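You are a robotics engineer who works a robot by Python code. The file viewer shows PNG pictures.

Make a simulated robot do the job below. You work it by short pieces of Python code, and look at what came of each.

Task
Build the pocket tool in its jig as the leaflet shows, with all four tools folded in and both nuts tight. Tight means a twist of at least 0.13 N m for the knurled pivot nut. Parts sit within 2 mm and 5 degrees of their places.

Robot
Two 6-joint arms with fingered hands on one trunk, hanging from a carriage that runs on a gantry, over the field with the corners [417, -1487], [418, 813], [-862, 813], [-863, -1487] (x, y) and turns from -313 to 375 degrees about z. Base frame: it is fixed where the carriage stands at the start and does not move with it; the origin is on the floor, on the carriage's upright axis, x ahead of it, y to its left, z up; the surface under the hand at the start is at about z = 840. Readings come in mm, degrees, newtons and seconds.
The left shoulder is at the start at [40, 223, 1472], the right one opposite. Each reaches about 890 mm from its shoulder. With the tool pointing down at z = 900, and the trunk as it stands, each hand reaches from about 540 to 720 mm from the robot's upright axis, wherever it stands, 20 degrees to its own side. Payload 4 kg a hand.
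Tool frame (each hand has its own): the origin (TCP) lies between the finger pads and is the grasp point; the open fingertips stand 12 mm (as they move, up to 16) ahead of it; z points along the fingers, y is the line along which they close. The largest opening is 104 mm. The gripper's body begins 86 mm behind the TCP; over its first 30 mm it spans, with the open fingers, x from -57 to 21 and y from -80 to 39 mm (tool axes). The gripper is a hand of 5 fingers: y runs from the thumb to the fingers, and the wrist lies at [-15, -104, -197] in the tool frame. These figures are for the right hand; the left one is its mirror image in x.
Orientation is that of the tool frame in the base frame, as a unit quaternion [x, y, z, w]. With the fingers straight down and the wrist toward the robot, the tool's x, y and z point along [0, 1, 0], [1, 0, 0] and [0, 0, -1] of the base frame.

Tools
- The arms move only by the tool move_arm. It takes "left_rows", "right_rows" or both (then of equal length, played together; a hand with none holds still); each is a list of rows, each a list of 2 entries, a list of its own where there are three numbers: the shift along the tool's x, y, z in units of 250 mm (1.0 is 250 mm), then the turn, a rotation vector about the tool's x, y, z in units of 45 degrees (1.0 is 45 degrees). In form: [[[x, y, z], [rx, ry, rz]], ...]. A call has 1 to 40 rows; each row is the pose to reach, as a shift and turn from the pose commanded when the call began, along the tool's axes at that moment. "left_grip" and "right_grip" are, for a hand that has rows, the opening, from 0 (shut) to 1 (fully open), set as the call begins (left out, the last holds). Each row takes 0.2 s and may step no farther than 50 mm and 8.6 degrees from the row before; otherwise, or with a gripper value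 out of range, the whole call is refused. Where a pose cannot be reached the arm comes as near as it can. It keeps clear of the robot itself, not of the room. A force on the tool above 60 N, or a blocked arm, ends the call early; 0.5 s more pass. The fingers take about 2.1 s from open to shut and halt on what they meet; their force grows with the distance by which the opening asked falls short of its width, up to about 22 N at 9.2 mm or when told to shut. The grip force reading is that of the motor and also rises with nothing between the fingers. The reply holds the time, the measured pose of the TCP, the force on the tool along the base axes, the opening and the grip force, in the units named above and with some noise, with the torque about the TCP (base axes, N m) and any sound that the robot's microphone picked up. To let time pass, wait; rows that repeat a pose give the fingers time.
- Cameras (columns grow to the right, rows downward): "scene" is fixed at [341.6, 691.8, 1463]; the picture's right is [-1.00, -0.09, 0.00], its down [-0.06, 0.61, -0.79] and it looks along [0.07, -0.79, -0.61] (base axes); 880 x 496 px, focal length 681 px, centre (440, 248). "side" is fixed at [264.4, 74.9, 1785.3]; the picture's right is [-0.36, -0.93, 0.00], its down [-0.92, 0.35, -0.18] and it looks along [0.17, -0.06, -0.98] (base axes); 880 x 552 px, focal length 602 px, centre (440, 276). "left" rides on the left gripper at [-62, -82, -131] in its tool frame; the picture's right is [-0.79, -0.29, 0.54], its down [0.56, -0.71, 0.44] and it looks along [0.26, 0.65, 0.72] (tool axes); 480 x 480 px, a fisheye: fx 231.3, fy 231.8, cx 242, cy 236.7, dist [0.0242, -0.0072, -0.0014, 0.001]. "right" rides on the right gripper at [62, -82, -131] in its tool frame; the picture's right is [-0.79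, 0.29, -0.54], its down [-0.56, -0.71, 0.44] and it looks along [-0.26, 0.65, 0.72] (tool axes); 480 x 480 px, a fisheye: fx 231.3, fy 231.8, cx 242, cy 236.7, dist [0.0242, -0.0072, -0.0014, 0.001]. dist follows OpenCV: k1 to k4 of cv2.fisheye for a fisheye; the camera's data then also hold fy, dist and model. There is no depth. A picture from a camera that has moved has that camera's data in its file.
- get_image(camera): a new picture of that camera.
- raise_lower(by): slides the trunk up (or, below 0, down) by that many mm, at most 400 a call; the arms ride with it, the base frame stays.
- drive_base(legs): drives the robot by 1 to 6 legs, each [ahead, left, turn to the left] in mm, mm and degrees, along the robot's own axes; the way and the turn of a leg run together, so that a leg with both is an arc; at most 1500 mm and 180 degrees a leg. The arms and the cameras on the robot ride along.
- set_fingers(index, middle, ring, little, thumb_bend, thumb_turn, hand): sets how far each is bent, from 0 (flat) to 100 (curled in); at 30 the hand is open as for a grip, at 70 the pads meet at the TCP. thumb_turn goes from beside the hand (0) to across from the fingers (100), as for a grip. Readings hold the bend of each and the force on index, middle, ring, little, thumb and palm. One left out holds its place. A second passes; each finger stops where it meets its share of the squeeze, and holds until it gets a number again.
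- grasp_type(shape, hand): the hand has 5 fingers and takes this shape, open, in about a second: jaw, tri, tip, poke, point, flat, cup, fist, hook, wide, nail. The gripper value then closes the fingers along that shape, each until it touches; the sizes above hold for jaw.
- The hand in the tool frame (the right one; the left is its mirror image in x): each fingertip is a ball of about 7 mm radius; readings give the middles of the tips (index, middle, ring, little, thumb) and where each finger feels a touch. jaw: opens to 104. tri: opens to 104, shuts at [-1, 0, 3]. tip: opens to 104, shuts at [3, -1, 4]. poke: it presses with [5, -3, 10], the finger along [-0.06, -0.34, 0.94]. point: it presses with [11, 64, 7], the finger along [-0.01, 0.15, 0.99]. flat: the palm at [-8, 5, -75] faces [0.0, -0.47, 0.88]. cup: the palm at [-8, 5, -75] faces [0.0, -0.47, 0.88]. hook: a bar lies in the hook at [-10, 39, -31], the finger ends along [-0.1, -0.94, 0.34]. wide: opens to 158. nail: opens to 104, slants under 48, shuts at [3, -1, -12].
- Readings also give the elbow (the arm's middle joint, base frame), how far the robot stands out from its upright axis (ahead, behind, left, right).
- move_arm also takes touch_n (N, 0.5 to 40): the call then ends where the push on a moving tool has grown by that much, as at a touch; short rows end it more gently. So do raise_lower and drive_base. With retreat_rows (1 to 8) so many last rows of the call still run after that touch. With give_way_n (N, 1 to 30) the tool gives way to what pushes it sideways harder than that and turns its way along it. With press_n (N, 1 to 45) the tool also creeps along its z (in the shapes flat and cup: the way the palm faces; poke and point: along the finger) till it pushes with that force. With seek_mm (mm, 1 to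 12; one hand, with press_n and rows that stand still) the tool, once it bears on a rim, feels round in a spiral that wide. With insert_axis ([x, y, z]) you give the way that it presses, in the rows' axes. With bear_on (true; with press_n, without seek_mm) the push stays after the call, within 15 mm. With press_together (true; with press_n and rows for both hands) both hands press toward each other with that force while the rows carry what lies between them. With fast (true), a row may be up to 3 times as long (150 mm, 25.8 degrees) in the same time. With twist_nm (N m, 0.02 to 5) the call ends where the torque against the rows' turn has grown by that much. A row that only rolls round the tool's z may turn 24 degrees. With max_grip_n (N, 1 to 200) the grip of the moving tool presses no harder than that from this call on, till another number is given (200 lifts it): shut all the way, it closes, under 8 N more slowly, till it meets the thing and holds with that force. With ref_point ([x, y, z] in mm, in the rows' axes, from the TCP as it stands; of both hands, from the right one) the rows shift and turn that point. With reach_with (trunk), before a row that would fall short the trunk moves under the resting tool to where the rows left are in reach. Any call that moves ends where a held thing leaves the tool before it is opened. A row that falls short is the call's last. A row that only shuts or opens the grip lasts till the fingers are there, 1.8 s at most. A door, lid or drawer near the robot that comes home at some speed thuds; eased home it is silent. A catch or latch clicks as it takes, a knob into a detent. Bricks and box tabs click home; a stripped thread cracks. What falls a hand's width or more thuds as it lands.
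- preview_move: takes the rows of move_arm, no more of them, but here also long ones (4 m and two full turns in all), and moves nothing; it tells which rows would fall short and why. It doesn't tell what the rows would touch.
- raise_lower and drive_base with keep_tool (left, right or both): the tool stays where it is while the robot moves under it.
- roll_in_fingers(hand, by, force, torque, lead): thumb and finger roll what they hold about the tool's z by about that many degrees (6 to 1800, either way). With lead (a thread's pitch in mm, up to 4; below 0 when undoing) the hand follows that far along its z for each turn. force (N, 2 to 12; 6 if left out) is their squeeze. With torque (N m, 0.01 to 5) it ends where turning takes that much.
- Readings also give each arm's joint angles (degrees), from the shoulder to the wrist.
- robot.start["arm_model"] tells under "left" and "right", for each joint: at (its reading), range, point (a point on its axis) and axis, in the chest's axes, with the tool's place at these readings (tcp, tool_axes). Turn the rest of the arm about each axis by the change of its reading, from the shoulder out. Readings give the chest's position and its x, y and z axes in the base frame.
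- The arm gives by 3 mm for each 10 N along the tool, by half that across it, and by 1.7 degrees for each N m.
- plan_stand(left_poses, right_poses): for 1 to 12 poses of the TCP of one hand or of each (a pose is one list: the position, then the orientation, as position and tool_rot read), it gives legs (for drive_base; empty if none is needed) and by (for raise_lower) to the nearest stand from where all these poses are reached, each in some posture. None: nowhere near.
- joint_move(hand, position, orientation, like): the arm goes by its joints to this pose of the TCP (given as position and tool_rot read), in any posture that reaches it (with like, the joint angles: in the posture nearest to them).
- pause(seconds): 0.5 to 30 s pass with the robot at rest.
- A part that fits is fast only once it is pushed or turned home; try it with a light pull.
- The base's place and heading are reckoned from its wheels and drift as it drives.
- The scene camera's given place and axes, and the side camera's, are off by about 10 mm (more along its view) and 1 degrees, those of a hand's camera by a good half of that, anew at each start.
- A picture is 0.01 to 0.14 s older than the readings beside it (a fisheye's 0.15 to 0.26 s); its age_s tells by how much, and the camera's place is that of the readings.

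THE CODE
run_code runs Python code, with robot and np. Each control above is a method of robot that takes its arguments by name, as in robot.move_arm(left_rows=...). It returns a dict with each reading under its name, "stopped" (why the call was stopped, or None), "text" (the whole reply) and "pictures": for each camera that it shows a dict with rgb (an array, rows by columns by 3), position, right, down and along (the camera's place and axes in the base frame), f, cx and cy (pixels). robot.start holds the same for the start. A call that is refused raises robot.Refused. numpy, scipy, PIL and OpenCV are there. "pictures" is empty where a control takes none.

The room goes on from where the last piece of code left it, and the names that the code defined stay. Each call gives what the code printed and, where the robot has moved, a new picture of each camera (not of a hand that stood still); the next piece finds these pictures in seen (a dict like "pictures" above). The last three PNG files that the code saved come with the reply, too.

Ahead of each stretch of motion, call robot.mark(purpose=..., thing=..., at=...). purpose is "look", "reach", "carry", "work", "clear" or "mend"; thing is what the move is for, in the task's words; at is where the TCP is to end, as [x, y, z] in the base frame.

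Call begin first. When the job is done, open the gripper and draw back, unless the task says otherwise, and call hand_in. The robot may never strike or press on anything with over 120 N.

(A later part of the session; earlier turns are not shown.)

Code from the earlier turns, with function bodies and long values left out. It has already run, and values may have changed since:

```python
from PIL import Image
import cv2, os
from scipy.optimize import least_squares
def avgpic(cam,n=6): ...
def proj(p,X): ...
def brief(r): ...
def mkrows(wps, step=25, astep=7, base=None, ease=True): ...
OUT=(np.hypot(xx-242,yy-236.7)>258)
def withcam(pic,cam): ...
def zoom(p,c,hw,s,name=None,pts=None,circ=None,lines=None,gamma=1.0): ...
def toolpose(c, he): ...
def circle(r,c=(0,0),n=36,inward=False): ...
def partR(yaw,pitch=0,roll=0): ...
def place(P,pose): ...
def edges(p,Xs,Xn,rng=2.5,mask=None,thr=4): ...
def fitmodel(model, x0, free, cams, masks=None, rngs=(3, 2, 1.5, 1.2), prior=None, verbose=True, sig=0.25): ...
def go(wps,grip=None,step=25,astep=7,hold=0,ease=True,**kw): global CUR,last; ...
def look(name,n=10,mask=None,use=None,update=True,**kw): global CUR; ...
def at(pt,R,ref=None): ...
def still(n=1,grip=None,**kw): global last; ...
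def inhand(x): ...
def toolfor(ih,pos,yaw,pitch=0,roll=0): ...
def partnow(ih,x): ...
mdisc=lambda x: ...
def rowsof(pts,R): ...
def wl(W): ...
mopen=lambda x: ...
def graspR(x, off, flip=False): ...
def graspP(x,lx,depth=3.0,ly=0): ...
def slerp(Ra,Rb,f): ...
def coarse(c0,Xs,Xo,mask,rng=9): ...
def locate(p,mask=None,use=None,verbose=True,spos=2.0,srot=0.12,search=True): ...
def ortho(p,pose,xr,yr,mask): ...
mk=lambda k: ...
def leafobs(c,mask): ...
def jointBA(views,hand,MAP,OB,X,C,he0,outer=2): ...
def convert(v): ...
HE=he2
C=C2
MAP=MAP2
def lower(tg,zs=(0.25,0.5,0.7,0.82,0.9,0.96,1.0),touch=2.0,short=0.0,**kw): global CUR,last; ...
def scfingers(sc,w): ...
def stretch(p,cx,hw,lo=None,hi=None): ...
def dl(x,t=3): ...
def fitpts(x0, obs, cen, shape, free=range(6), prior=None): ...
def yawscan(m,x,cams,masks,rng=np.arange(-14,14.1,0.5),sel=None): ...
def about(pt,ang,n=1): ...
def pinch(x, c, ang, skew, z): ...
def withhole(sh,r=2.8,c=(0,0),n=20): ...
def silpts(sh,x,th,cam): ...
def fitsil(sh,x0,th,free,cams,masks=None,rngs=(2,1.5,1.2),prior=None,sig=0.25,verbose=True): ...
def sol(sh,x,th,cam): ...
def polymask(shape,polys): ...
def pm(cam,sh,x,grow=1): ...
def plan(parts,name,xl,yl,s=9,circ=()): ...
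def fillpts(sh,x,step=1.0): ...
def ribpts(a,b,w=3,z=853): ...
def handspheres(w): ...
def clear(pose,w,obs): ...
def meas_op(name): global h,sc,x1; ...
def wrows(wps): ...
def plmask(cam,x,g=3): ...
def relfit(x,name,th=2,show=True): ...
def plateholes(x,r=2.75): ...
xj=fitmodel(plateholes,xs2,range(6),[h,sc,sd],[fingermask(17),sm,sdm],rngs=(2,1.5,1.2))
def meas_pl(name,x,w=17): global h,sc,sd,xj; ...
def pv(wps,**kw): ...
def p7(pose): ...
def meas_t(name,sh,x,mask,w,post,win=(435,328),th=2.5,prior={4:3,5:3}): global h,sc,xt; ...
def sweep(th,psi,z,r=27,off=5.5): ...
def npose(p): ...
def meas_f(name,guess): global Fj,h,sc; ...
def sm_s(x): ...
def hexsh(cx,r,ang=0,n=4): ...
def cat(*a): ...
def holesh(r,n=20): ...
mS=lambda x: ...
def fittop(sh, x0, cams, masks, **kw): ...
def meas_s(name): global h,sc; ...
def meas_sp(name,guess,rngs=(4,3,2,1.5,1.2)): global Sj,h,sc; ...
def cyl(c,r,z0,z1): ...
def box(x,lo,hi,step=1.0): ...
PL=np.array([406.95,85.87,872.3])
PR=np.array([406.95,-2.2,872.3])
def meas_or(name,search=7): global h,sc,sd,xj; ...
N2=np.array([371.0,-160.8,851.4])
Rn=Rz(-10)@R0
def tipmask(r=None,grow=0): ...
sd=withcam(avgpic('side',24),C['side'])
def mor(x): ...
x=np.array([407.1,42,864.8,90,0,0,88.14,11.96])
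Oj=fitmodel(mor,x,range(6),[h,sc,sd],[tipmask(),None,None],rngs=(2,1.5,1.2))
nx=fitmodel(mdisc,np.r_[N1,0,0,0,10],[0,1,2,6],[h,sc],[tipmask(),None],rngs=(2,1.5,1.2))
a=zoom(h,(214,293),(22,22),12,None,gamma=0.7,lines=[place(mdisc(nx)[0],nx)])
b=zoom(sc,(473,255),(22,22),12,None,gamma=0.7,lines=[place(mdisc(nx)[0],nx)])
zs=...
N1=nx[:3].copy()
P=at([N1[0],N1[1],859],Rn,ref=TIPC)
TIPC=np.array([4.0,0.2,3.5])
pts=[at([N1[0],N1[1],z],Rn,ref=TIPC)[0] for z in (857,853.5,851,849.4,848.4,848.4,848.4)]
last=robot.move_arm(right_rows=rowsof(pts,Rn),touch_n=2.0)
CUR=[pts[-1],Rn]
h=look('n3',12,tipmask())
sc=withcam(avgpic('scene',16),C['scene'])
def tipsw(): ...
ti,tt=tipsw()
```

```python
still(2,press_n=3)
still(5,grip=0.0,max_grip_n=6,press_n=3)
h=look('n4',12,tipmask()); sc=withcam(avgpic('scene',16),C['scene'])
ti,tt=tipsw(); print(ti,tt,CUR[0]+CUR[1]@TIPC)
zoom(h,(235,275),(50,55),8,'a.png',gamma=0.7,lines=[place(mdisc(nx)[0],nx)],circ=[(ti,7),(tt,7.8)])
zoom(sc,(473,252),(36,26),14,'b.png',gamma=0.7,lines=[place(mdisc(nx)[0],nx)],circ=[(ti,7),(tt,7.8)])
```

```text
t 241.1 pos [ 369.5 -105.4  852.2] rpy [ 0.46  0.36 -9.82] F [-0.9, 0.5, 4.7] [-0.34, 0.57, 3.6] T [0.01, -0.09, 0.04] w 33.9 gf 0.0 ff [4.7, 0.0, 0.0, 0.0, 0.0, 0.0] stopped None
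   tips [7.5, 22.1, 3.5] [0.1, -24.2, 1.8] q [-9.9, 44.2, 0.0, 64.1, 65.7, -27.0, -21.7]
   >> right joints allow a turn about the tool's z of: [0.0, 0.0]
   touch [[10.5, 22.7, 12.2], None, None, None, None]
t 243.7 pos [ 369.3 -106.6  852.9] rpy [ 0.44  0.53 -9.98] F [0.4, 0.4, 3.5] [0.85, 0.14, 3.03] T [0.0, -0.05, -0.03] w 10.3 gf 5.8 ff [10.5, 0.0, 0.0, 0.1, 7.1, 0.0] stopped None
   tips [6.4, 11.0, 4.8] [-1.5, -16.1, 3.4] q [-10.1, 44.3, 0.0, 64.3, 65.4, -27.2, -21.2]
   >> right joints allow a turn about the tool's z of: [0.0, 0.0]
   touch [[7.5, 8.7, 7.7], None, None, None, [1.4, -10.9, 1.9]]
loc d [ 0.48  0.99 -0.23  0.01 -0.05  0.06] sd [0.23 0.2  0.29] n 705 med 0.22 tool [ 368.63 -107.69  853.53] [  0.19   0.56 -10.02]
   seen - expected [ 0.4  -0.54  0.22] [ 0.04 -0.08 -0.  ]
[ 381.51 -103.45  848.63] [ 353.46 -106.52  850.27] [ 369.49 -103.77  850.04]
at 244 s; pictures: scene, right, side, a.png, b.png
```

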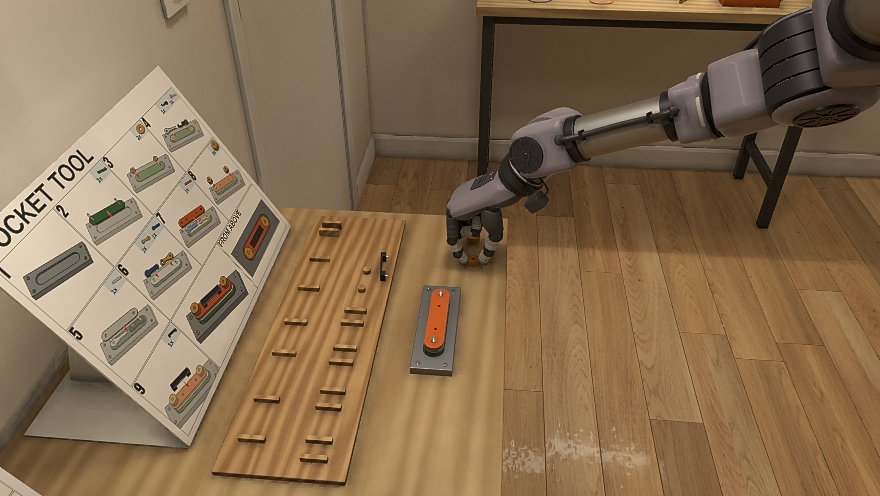

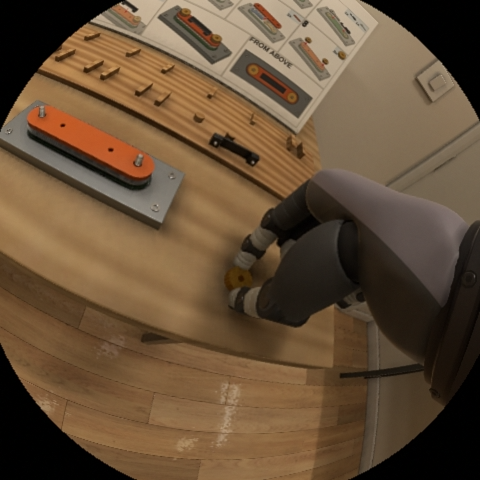

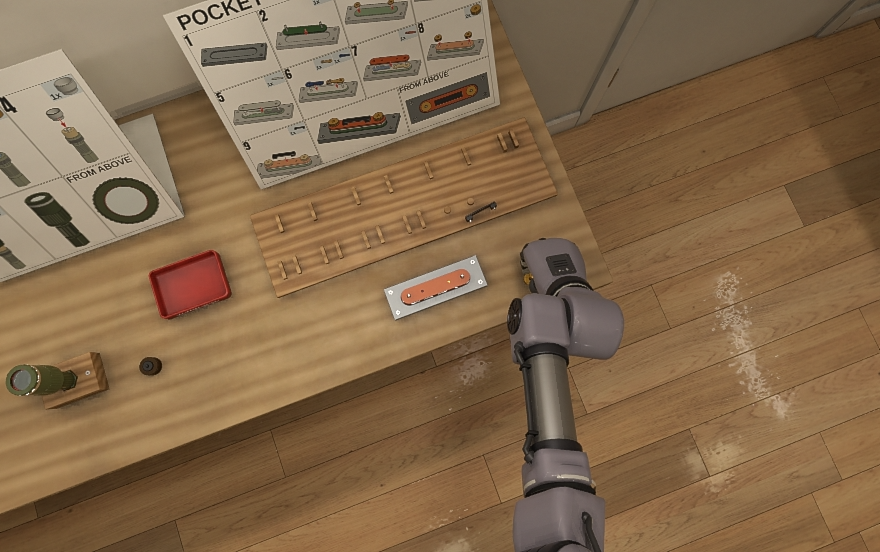

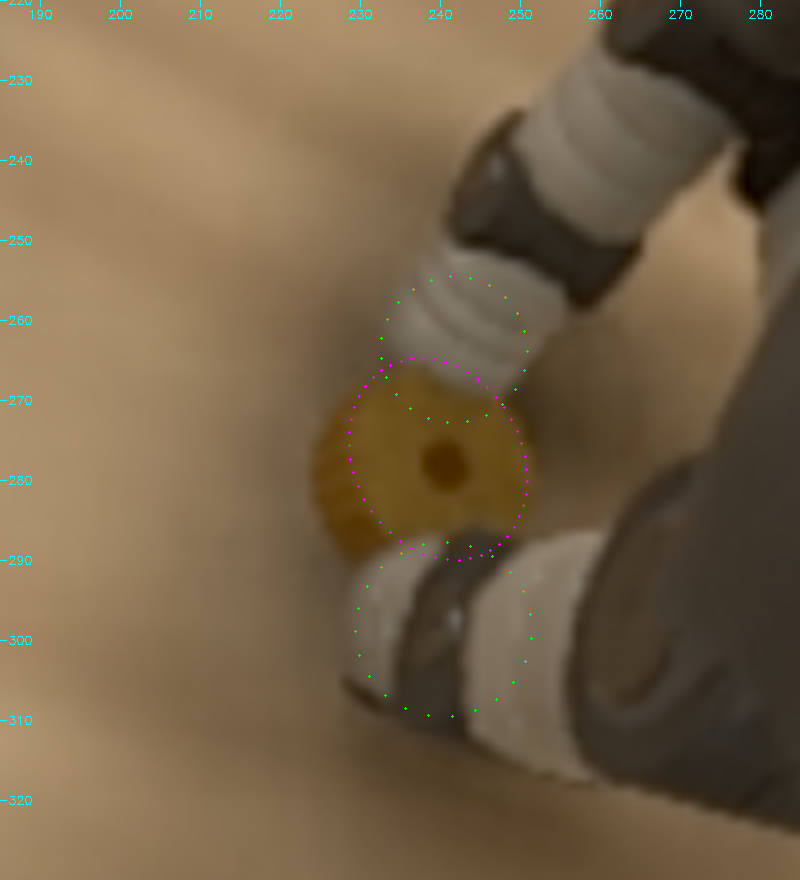

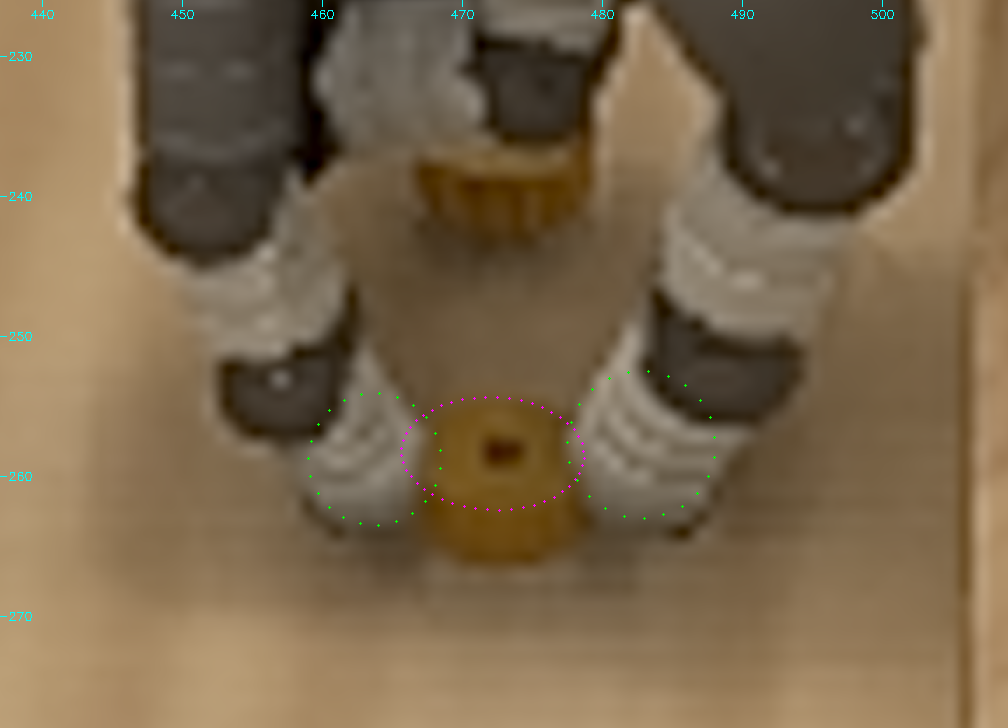

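```python
mnut=lambda x:withhole(circle(9.75,n=48),2.4,(0,0))
def nutmask(w=0):
    m=np.zeros((480,480),np.uint8); cam=C['o3']; tp,tR=toolpose(cam,HE)
    ti,tt=np.array(last['right_fingertips'][0])+[0,1,0],np.array(last['right_fingertips'][4])+[0,1,0]
    U=lambda t:tuple(np.round(proj(cam,tp+tR@np.array(t))).astype(int).tolist())
    cv2.line(m,U(ti+[0,1.5,0]),U(ti+[3,14,-20]),1,19+w); cv2.line(m,U(tt),U(tt+[0,-10,-18]),1,25+w)
    return m>0
def scmask(w=0):
    m=np.zeros((496,880),np.uint8); T=lambda t:tuple(np.round(proj(sc,CUR[0]+CUR[1]@np.array(t))).astype(int).tolist())
    ti,tt=np.array(last['right_fingertips'][0])+[0,1,0],np.array(last['right_fingertips'][4])+[0,1,0]
    cv2.line(m,T(ti),T(ti+[3,12,-20]),1,11+w); cv2.line(m,T(tt),T(tt+[0,-12,-20]),1,12+w)
    return m>0
x=np.r_[368.2,-103,850.8,0,0,0]
x=fitmodel(mnut,x,[0,1,2],[h,sc],[nutmask(),scmask()],rngs=(2,1.5,1.2),prior={2:0.3})
Nh=x.copy(); IH=inhand(x); print(IH[0])
PL=np.array([407.15,85.9,872.5]); PR=np.array([407.15,-2.15,872.5])
p0,Rc=CUR
T=toolfor(IH,[PL[0],PL[1],889.5],0)
wps=[(p0+[0,0,3],Rc),(p0+[0,0,10],Rc),(p0+[0,0,18],Rc),(p0+[1,2,27],Rc)]
wp2=[wps[-1],(p0+[6,22,46],Rc),(p0+[18,70,52],Rc),(T[0]+[-4,-24,11],Rc),(T[0]+[0,-3,4],Rc),T]
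pv(wps+wp2)
robot.mark(purpose='carry',thing='knurled nut',at=toolfor(IH,[PL[0],PL[1],882],0)[0].tolist())
rows=wrows(wps)+[r for r in mkrows(wp2,step=18,base=CUR) if np.linalg.norm(r[0])*250>33]; rows+=[rows[-1]]*2
last=robot.move_arm(right_rows=rows); brief(last); print(last['right_touch']); CUR=[T[0],T[1]]
def meas_nut(name,post,search=7,free=(0,1,2)):
    global h,sc,xj
    nm=np.zeros((480,480),np.uint8); cv2.circle(nm,(238,279),19,1,-1)
    h=look(name,12,tipmask()|(nm>0),search=search); sc=withcam(avgpic('scene',16),C['scene'])
    x=partnow(IH,Nh); print('expected',x); x[3:6]=0
    xj=fitmodel(mnut,x,list(free),[h,sc],[nutmask(),scmask()],rngs=(2.5,2,1.5,1.2))
    lo=xj-[0,0,11.2,0,0,0]; ti,tt=tipsw()
    zoom(h,(232,278),(40,36),10,'a.png',gamma=0.6,lines=[place(mnut(xj)[0],xj),place(circle(10,n=24)[0],lo)],pts=[post],circ=[(ti,7),(tt,7.8)])
    zoom(sc,tuple(proj(sc,post+[0,0,10])),(26,22),18,'b.png',gamma=0.7,lines=[place(mnut(xj)[0],xj),place(circle(10,n=24)[0],lo)],pts=[post],circ=[(ti,7),(tt,7.8)])
meas_nut('n5',PL)
```

```text
fit [ 368.39 -103.43  850.73    0.      0.      0.  ] sd [0.13 0.15 0.2 ] [(43, 0.22), (40, 0.15)]
[ 4.15 -0.94  2.82]
t 247.3 pos [408.2  83.  891.9] rpy [  0.27   0.67 -10.06] F [-0.3, 0.1, -0.6] [0.28, -0.06, -0.54] T [0.04, -0.03, -0.04] w 10.9 gf 6.0 ff [6.6, 0.0, 0.0, 0.0, 6.5, 0.0] stopped None
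   tips [6.4, 12.4, 4.7] [0.1, -15.8, 3.1] q [-17.7, 27.2, 0.0, 96.0, 16.0, -42.4, 17.8]
   >> right joints allow a turn about the tool's z of: [170.0, -170.0]
[[5.6, 7.1, 5.5], None, None, None, [0.5, -10.5, 2.8]]
loc d [-0.01  0.56  0.08  0.01 -0.03  0.01] sd [0.33 0.39 0.37] n 322 med 0.17 tool [407.81  81.72 891.93] [ 0.25  0.71 -9.97]
   seen - expected [ 0.43  0.08 -0.36] [0.08 0.14 0.04]
expected [407.57  85.99 889.14   0.04  -0.14   0.08]
fit [407.14  87.11 890.59   0.     0.     0.  ] sd [0.14 0.18 0.25] [(44, 0.15), (47, 0.16)]
at 247 s; pictures: scene, right, side, a.png, b.png
```

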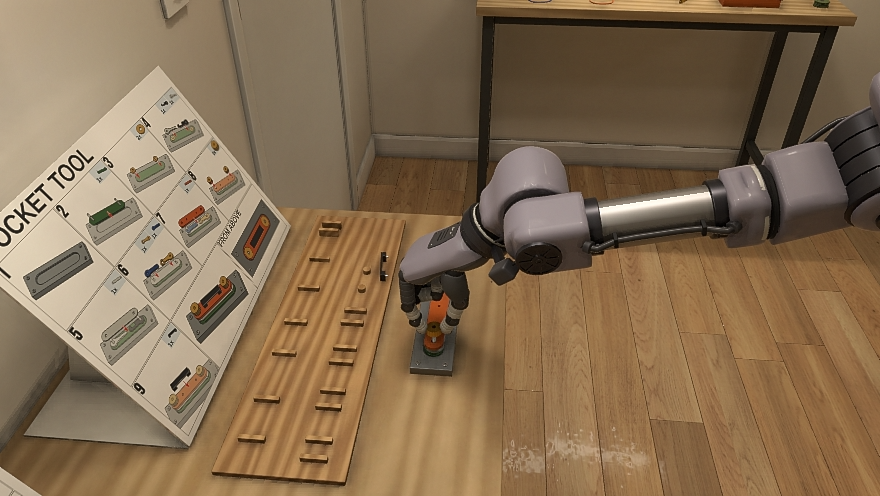

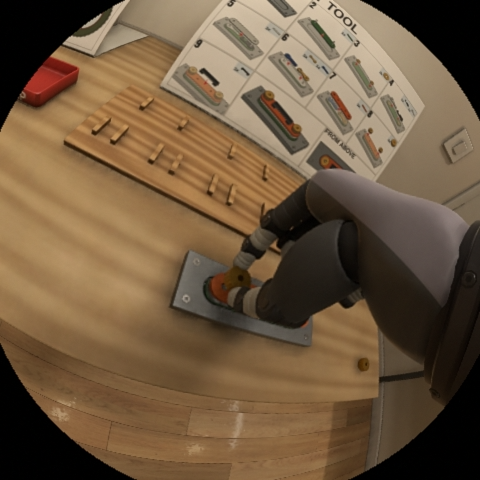

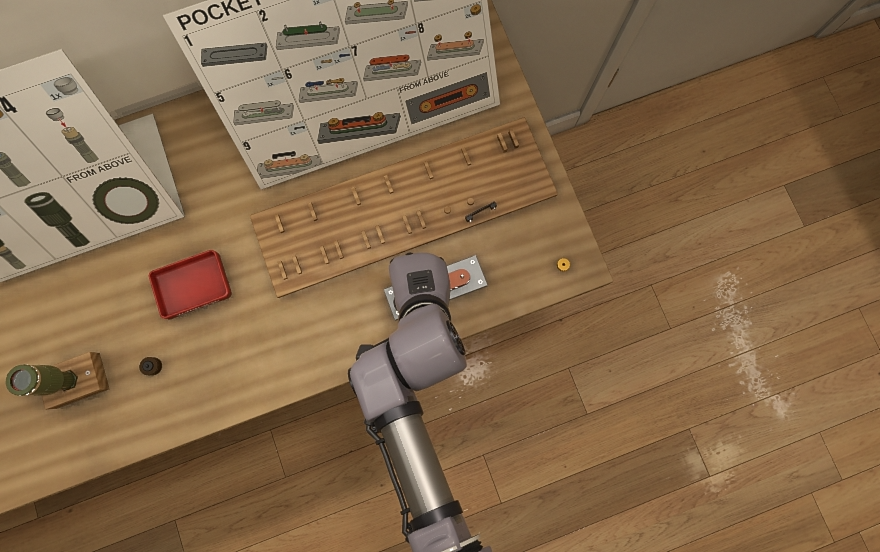

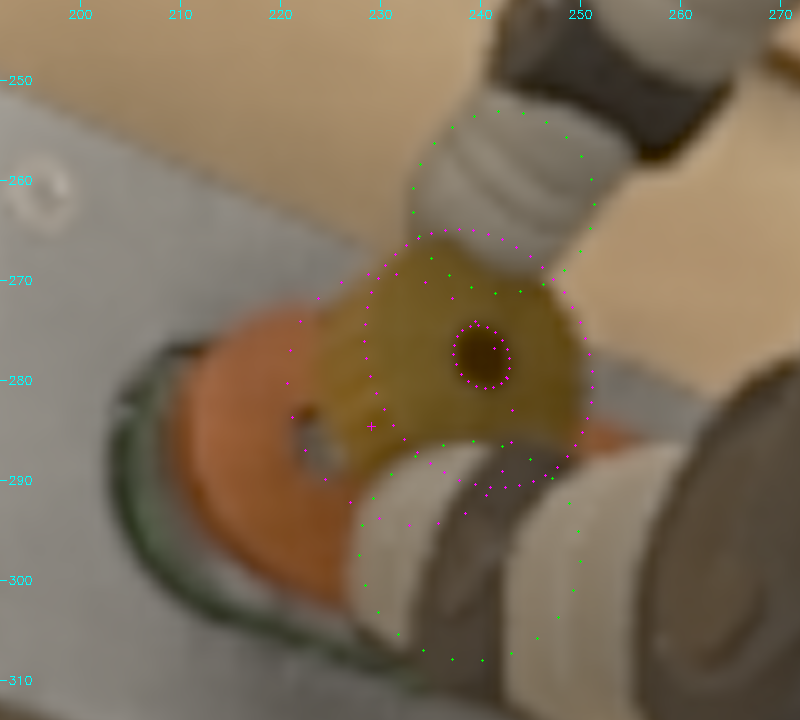

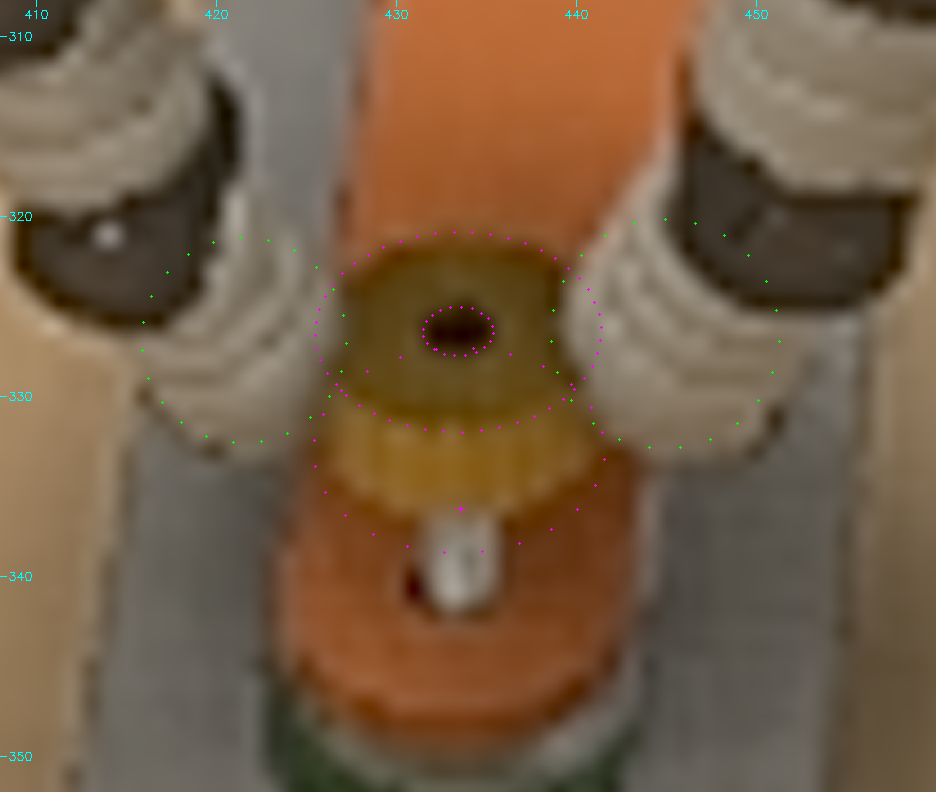

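```python
def cylpts(cam,x,r,H,n=72):
    # visible edges: whole top rim + lower rim facing the camera
    Rp=partR(*x[3:6]); a=np.linspace(0,2*np.pi,n,endpoint=False); d=np.c_[np.cos(a),np.sin(a),0*a]@Rp.T; t=np.c_[-np.sin(a),np.cos(a),0*a]@Rp.T
    top=x[:3]+r*d; bot=top-H*Rp[:,2]
    return top,bot,d,t
def fitcyl(cams,masks,x0,r,H,free,prior=None,rngs=(2,1.5,1.2),hole=2.4):
    z0=np.r_[x0[:6],r,H,hole]; z=z0.copy(); free=list(free)
    def model(cam,z,sel=None):
        top,bot,d,t=cylpts(cam,z,z[6],z[7]); 
        if sel is None:
            v=cam['position']-bot; sel=(v*d).sum(1)/np.linalg.norm(v[:,:2],axis=1)>0.35
        hl=z[:3]+z[8]*d[::3]
        return np.r_[top,bot[sel],hl],np.r_[d,d[sel],-d[::3]],np.r_[t,t[sel],t[::3]],sel
    for rng in rngs:
        M=[model(c,z) for c in cams]; E=[edges(c,m[0],{'out':m[0]+0.1*m[1],'tan':m[0]+0.1*m[2]},rng,k) for c,m,k in zip(cams,M,masks)]
        def res(v):
            y=z.copy(); y[free]=v
            return [((proj(c,model(c,y,m[3])[0])-e[0])*e[1]).sum(1)[e[2]] for c,m,e in zip(cams,M,E)],y
        def f(v):
            rr,y=res(v); e=np.concatenate(rr)/0.25; e=np.sign(e)*np.sqrt(2*np.log1p(e**2/2))*0.6
            if prior: e=np.r_[e,[(y[i]-z0[i])/s for i,s in prior.items()]]
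            return e
        s=least_squares(f,z[free]); z[free]=s.x
    print('cyl',z,'sd',np.sqrt(np.diag(np.linalg.inv(s.jac.T@s.jac))),[(len(q),round(float(np.median(np.abs(q))),2)) for q in res(s.x)[0]])
    return z,[model(c,z)[0] for c in cams]
fm=np.zeros((480,480),bool); fm[295:]=True
z,L=fitcyl([C['n1'],C['n2'],C['n3']],[None,fm,fm],nx,9.64,9.5,[0,1,2,6,7,8],prior={2:0.3})
a=zoom(C['n3'],(238,279),(20,20),12,None,gamma=0.6,lines=[L[2]])
z2,L2=fitcyl([sc,sd],[None,None],np.r_[N2,0,0,0],9.64,9.5,[0,1,2,6,7,8])
b=zoom(sc,tuple(proj(sc,N2-[0,0,4])),(12,12),20,None,gamma=0.6,lines=[L2[0]])
Image.fromarray(np.hstack([a,b])).save('c.png')
zz,L=fitcyl([h,sc],[nutmask(),scmask()],xj,z[6],z[7],[0,1,2,4,5],hole=z[8],rngs=(2,2,1.5,1.2))
zoom(h,(232,278),(30,26),14,'a.png',gamma=0.6,lines=[L[0]],pts=[PL])
zoom(sc,(433,330),(20,16),22,'b.png',gamma=0.7,lines=[L[1]],pts=[PL])
print('bottom centre',zz[:3]-zz[7]*partR(*zz[3:6])[:,2], 'axis',partR(*zz[3:6])[:,2])
```

```text
cyl [ 368.93 -102.84  851.18    0.      0.      0.      9.66    7.97    2.47] sd [0.13 0.13 0.25 0.03 0.13 0.05] [(122, 0.1), (117, 0.12), (117, 0.16)]
cyl [ 370.46 -158.48  850.6     0.      0.      0.      8.59   11.89    5.09] sd [0.13 0.22 0.36 0.12 0.47 0.22] [(47, 0.2), (105, 0.38)]
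cyl [407.16  87.13 890.6    0.    -2.5    1.37   9.66   7.97   2.47] sd [0.1  0.13 0.19 1.07 0.6 ] [(77, 0.15), (93, 0.1)]
bottom centre [406.81  87.32 882.64] axis [ 0.04 -0.02  1.  ]
at 247 s; pictures: c.png, a.png, b.png
```

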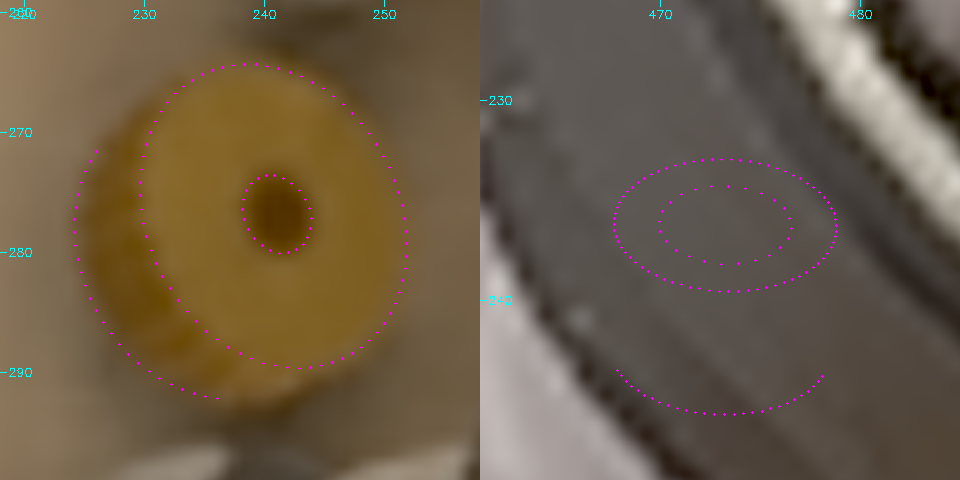

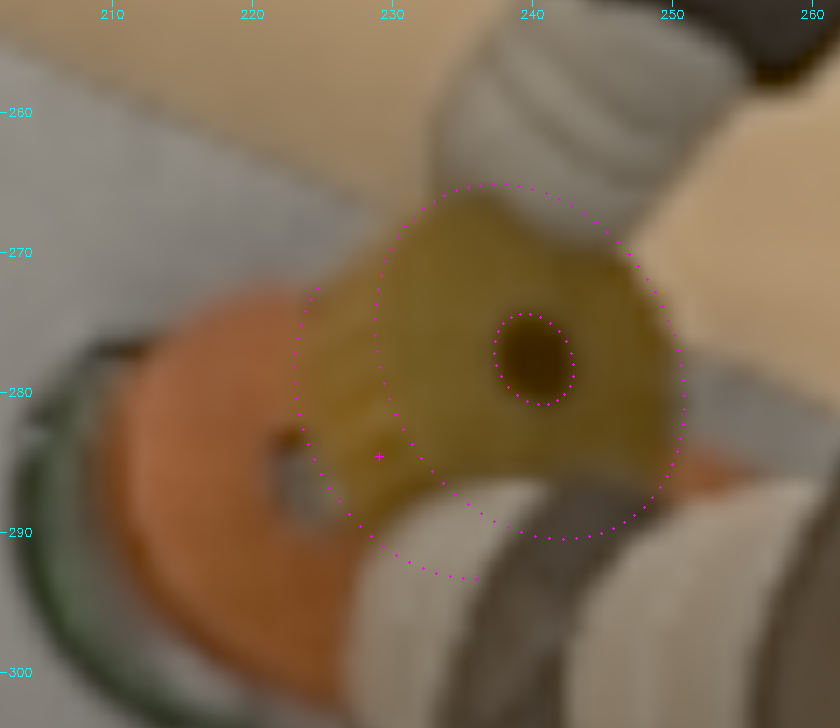

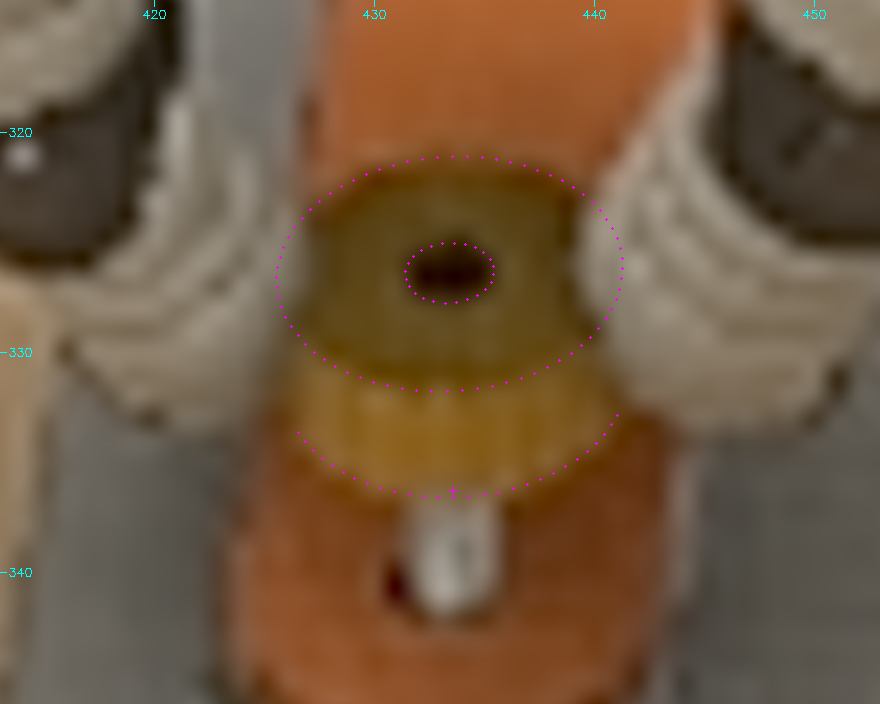

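```python
PL=np.array([407.0,85.9,872.5]); PR=np.array([407.1,-2.15,872.5])
Nb=np.r_[406.87,87.3,880.1,0,0,0]
NB=CUR[1].T@(Nb[:3]-CUR[0]); print('nut bottom in tool',NB)
pts=[at([PL[0],PL[1],z],Rn,ref=NB)[0] for z in (878.5,876.5,875,874,873,872,871,870,869,868,868,868)]
last=robot.move_arm(right_rows=rowsof(pts,Rn),touch_n=2.0); brief(last); print(last['right_touch']); CUR=[pts[5],Rn]
def meas_nut(name,post,search=7,top=None,free=(0,1,2,4,5)):
    global h,sc,zz
    nm=np.zeros((480,480),np.uint8); cv2.circle(nm,(238,279),19,1,-1)
    h=look(name,12,tipmask()|(nm>0),search=search); sc=withcam(avgpic('scene',16),C['scene'])
    x=np.r_[CUR[0]+CUR[1]@NB+[0,0,10.5],0,0,0] if top is None else np.r_[post[:2],top,0,0,0]
    print('expected',x)
    zz,L=fitcyl([h,sc],[nutmask(),scmask()],x,9.66,7.97,list(free),hole=2.47,rngs=(2.5,2,1.5,1.2))
    ti,tt=tipsw(); print('tips',ti,tt)
    zoom(h,(234,278),(32,28),13,'a.png',gamma=0.6,lines=[L[0]],pts=[post])
    zoom(sc,tuple(proj(sc,post+[0,0,5])),(22,18),20,'b.png',gamma=0.7,lines=[L[1]],pts=[post])
meas_nut('n6',PL)
```

```text
nut bottom in tool [ 5.28 -1.74 11.87]
t 249.9 pos [407.9  83.4 880.8] rpy [ -0.16  -0.01 -10.07] F [0.0, -0.1, 0.8]  T [-0.01, 0.01, 0.04] w 10.3 gf 5.4 ff [7.3, 0.0, 0.1, 0.0, 7.0, 0.0] stopped stopped in row 11 (right hand): the force on the tool changed by as much as was asked; the commanded pose now lies on the row's line, as far along as the tool got
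   tips [5.9, 11.2, 4.8] [0.3, -16.6, 3.1] q [-17.1, 26.0, 0.0, 93.5, 15.2, -40.1, 16.8]
   >> right joints allow a turn about the tool's z of: [170.0, -160.0]
   >> stopped in row 11 (right hand): the force on the tool changed by as much as was asked; the commanded pose now lies on the row's line, as far along as the tool got
[[4.5, 6.8, 4.2], None, None, None, [1.9, -11.0, 2.8]]
loc d [-0.5   0.75  1.28  0.03 -0.02  0.06] sd [0.31 0.37 0.37] n 309 med 0.20 tool [408.23  80.78 880.64] [-0.18  0.09 -9.97]
   seen - expected [ 0.43  0.38 -3.23] [-0.16  0.12  0.03]
expected [407.4   86.25 879.26   0.     0.     0.  ]
cyl [407.27  86.29 879.34   0.    -0.05   0.6    9.66   7.97   2.47] sd [0.1  0.14 0.19 1.05 0.61] [(77, 0.17), (93, 0.11)]
tips [421.26  84.47 875.81] [392.91  83.77 877.57]
at 250 s; pictures: scene, right, side, a.png, b.png
```

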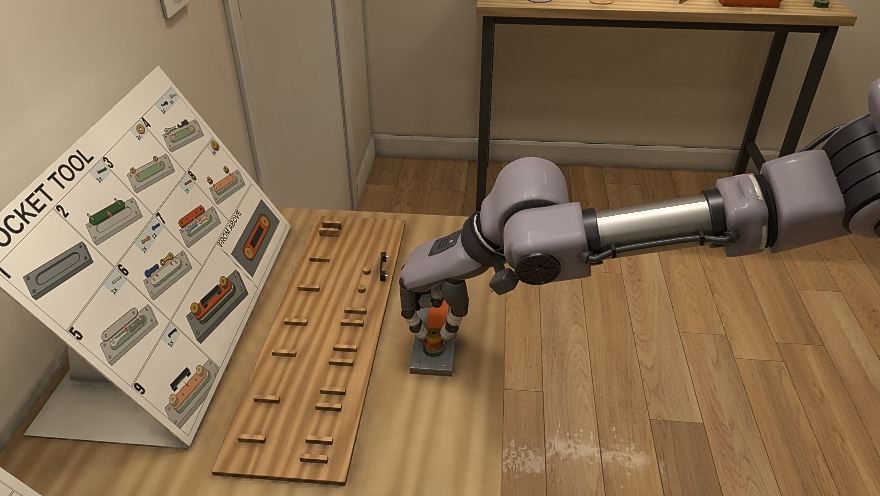

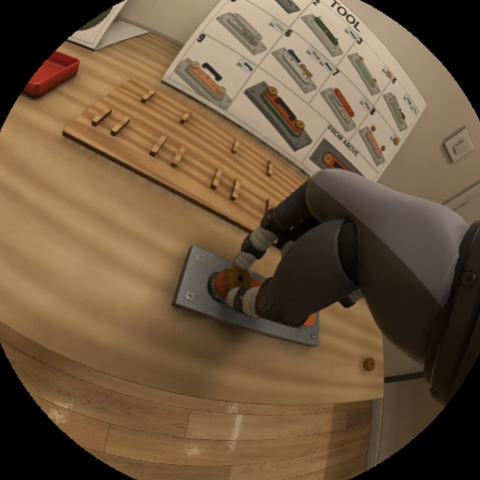

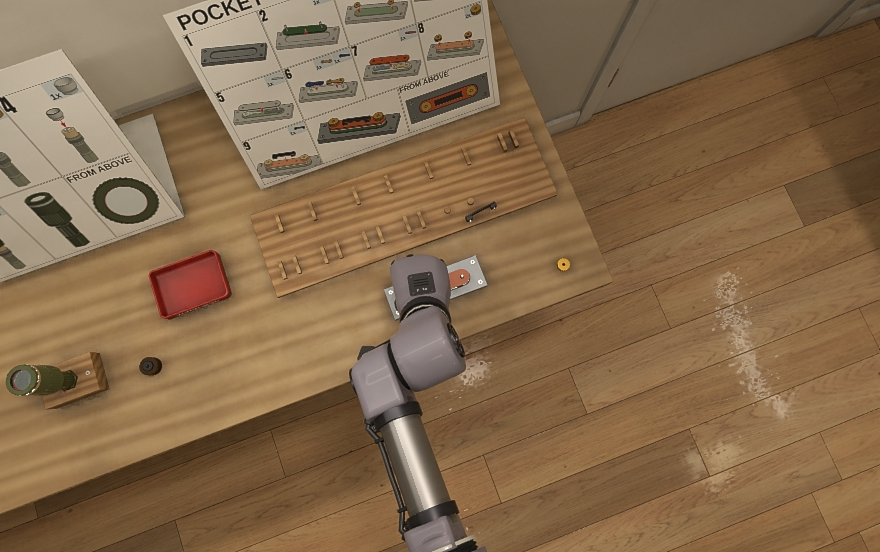

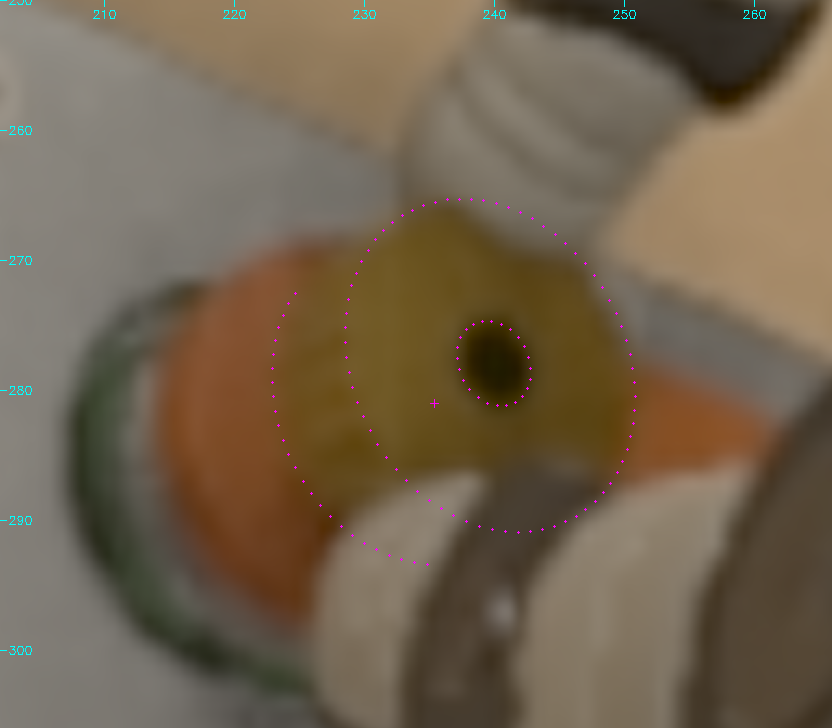

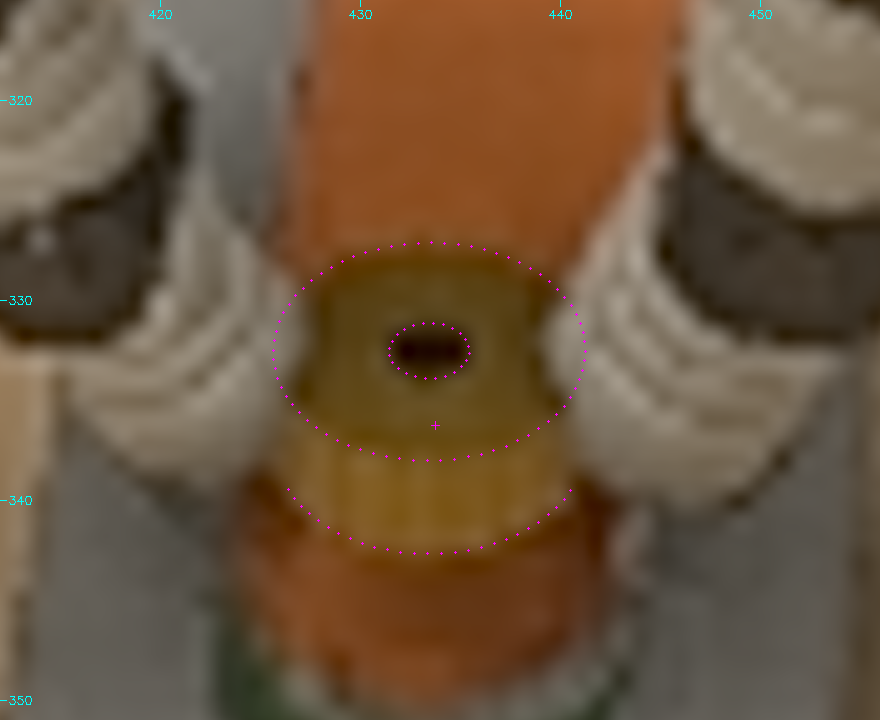

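```python
robot.mark(purpose='work',thing='knurled nut',at=(CUR[0]+[0,0,-2]).tolist())
last=robot.roll_in_fingers(hand='right',by=360,force=6,torque=0.06,lead=0.8); brief(last); print(last['text'])
CUR=[CUR[0]+[0,0,-0.8],CUR[1]]
meas_nut('n7',PL,top=878)
```

```text
t 283.1 pos [409.5  85.1 880.9] rpy [  0.84   0.24 -75.05] F [0.1, 0.0, 1.2] [0.03, 1.26, 0.72] T [0.03, 0.04, -0.01] w 0.0 gf 4.4 ff [0.0, 0.1, 0.0, 0.0, 0.0, 0.0] stopped the grip shut on nothing
   tips [6.2, 1.2, 3.0] [-1.6, -3.2, 1.9] q [-6.0, 10.4, 0.0, 84.4, -26.8, -70.1, 84.2]
   >> fingers rolled: 323.0
   >> strokes: 4
   >> stopped: the grip shut on nothing
time: 283.1
left_position: [599.9, 831.4, 1099.0]
left_tool_rot: [0.71, 0.704, 0.0, 0.0]
left_ft_force: [-0.6, -0.3, 0.0]
left_mean force: [-0.07, 0.01, 0.0]
left_wrist_torque: [0.0, -0.02, 0.01]
left_grip_width: 103.7
left_grasp_force: 0.1
left_shape: jaw
left_bend: [30.0, 30.0, 30.0, 30.0, 30.0, 98.0]
left_finger forces: [0.0, 0.0, 0.0, 0.1, 0.1, 0.0]
left_fingertips: [[-10.4, 58.2, 2.9], [9.8, 59.4, 3.6], [31.0, 59.3, -0.5], [55.0, 55.0, -19.0], [0.1, -59.7, 2.0]]
left_joint angles: [19.3, 7.0, 0.0, 102.3, 6.7, -84.5, 1.5]
left_elbow: [214.0, 794.9, 1158.5]
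right_position: [409.5, 85.1, 880.9]
right_tool_rot: [0.991, 0.13, 0.007, -0.003]
right_ft_force: [0.1, 0.0, 1.2]
right_mean force: [0.03, 1.26, 0.72]
right_wrist_torque: [0.03, 0.04, -0.01]
right_grip_width: 0.0
right_grasp_force: 4.4
right_shape: tip
right_bend: [71.0, 96.0, 98.0, 99.0, 70.0, 100.0]
right_finger forces: [0.0, 0.1, 0.0, 0.0, 0.0, 0.0]
right_fingertips: [[6.2, 1.2, 3.0], [-9.4, -4.0, -52.4], [-25.9, -6.0, -60.4], [-40.9, -9.0, -65.3], [-1.6, -3.2, 1.9]]
right_joint angles: [-6.0, 10.4, 0.0, 84.4, -26.8, -70.1, 84.2]
right_elbow: [61.1, 242.7, 1134.7]
trunk travel left (down, up): [-725.0, 75.0]
robot x, y, heading: [28.8, 527.2, -0.3]
stands out: [642.0, 94.0, 371.0, 488.0]
chest position: [33.0, 527.8, 1472.9]
chest axes: [[1.0, -0.0097, 0.0], [0.0097, 1.0, 0.0001], [0.0, -0.0001, 1.0]]
fingers rolled: 323.0
strokes: 4
stopped: the grip shut on nothing
loc d [0.1  0.04 0.53 0.14 0.05 0.07] sd [0.31 0.27 0.27] n 429 med 0.13 tool [410.11  83.88 881.55] [  0.81   0.37 -75.04]
   seen - expected [1.88 3.1  1.7 ] [  0.96  -0.49 -65.07]
expected [407.   85.9 878.    0.    0.    0. ]
cyl [408.74  88.06 879.58   0.    -2.59   9.37   9.66   7.97   2.47] sd [0.14 0.37 0.53 1.42 1.31] [(34, 0.31), (46, 0.46)]
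tips [416.7   83.38 878.62] [408.02  85.61 879.64]
at 283 s; pictures: scene, right, side, a.png, b.png
```

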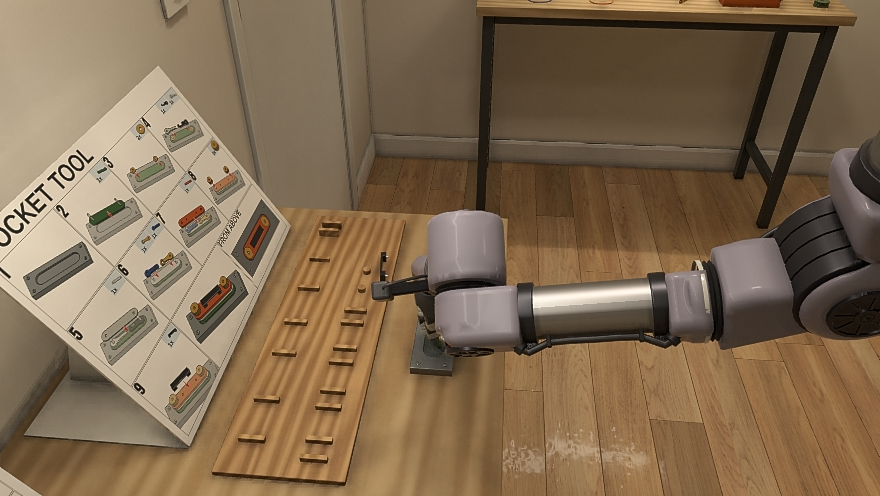

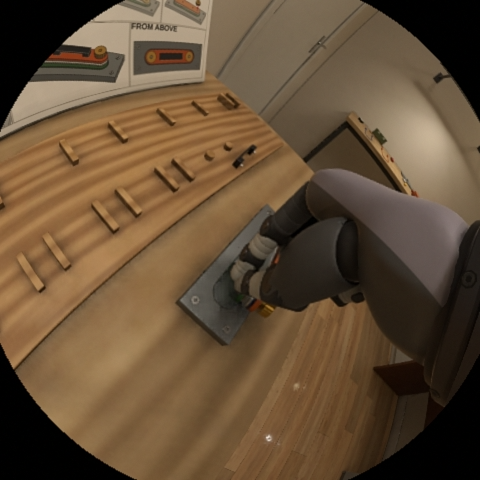

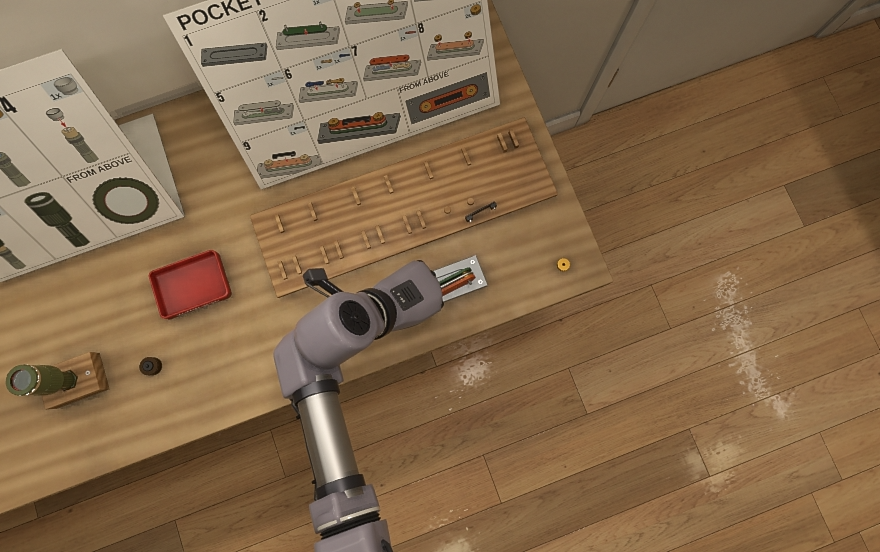

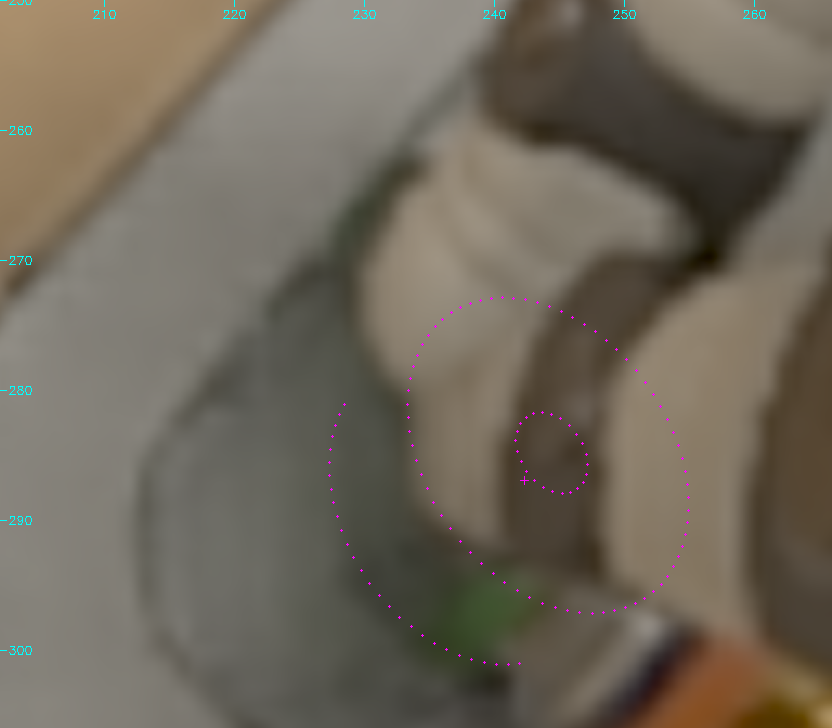

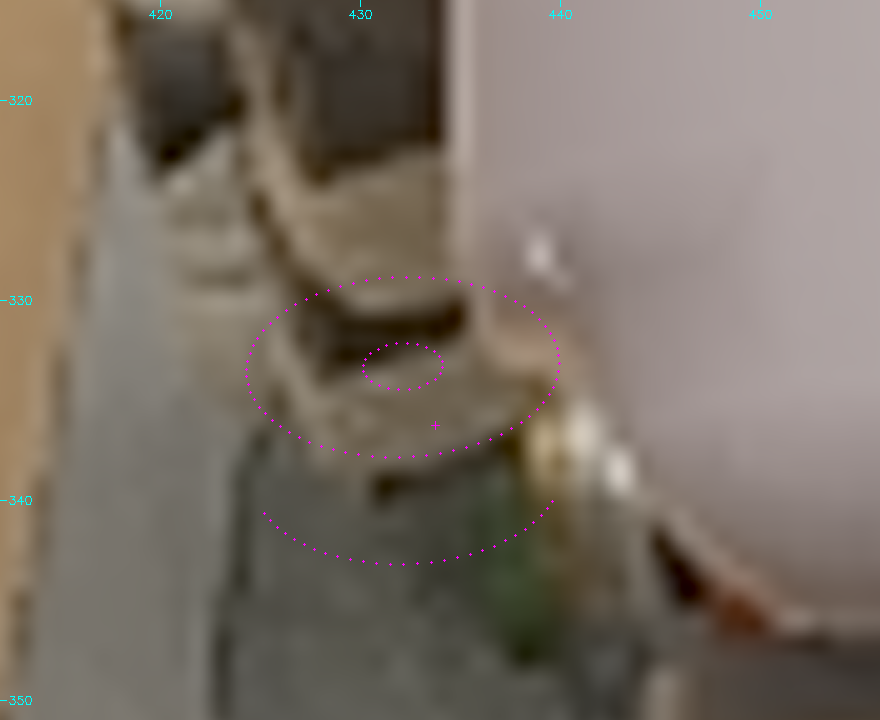

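```python
MAP.pop('orange',None)
h=look('m1',32,tipmask(),update=True); sc=withcam(avgpic('scene',24),C['scene']); sd=withcam(avgpic('side',32),C['side'])
zoom(h,(245,285),(70,70),7,'a.png',gamma=0.55)
zoom(sd,(462,280),(28,24),18,'b.png',gamma=0.7)
zoom(sc,(435,335),(32,42),11,'c.png',gamma=0.6)
```

```text
loc d [0.04 0.07 0.62 0.14 0.05 0.07] sd [0.31 0.27 0.27] n 422 med 0.13 tool [410.11  83.85 881.45] [  0.8    0.36 -75.04]
   seen - expected [ 0.   -0.03 -0.09] [-0.01  0.   -0.  ]
at 283 s; pictures: a.png, b.png, c.png
```

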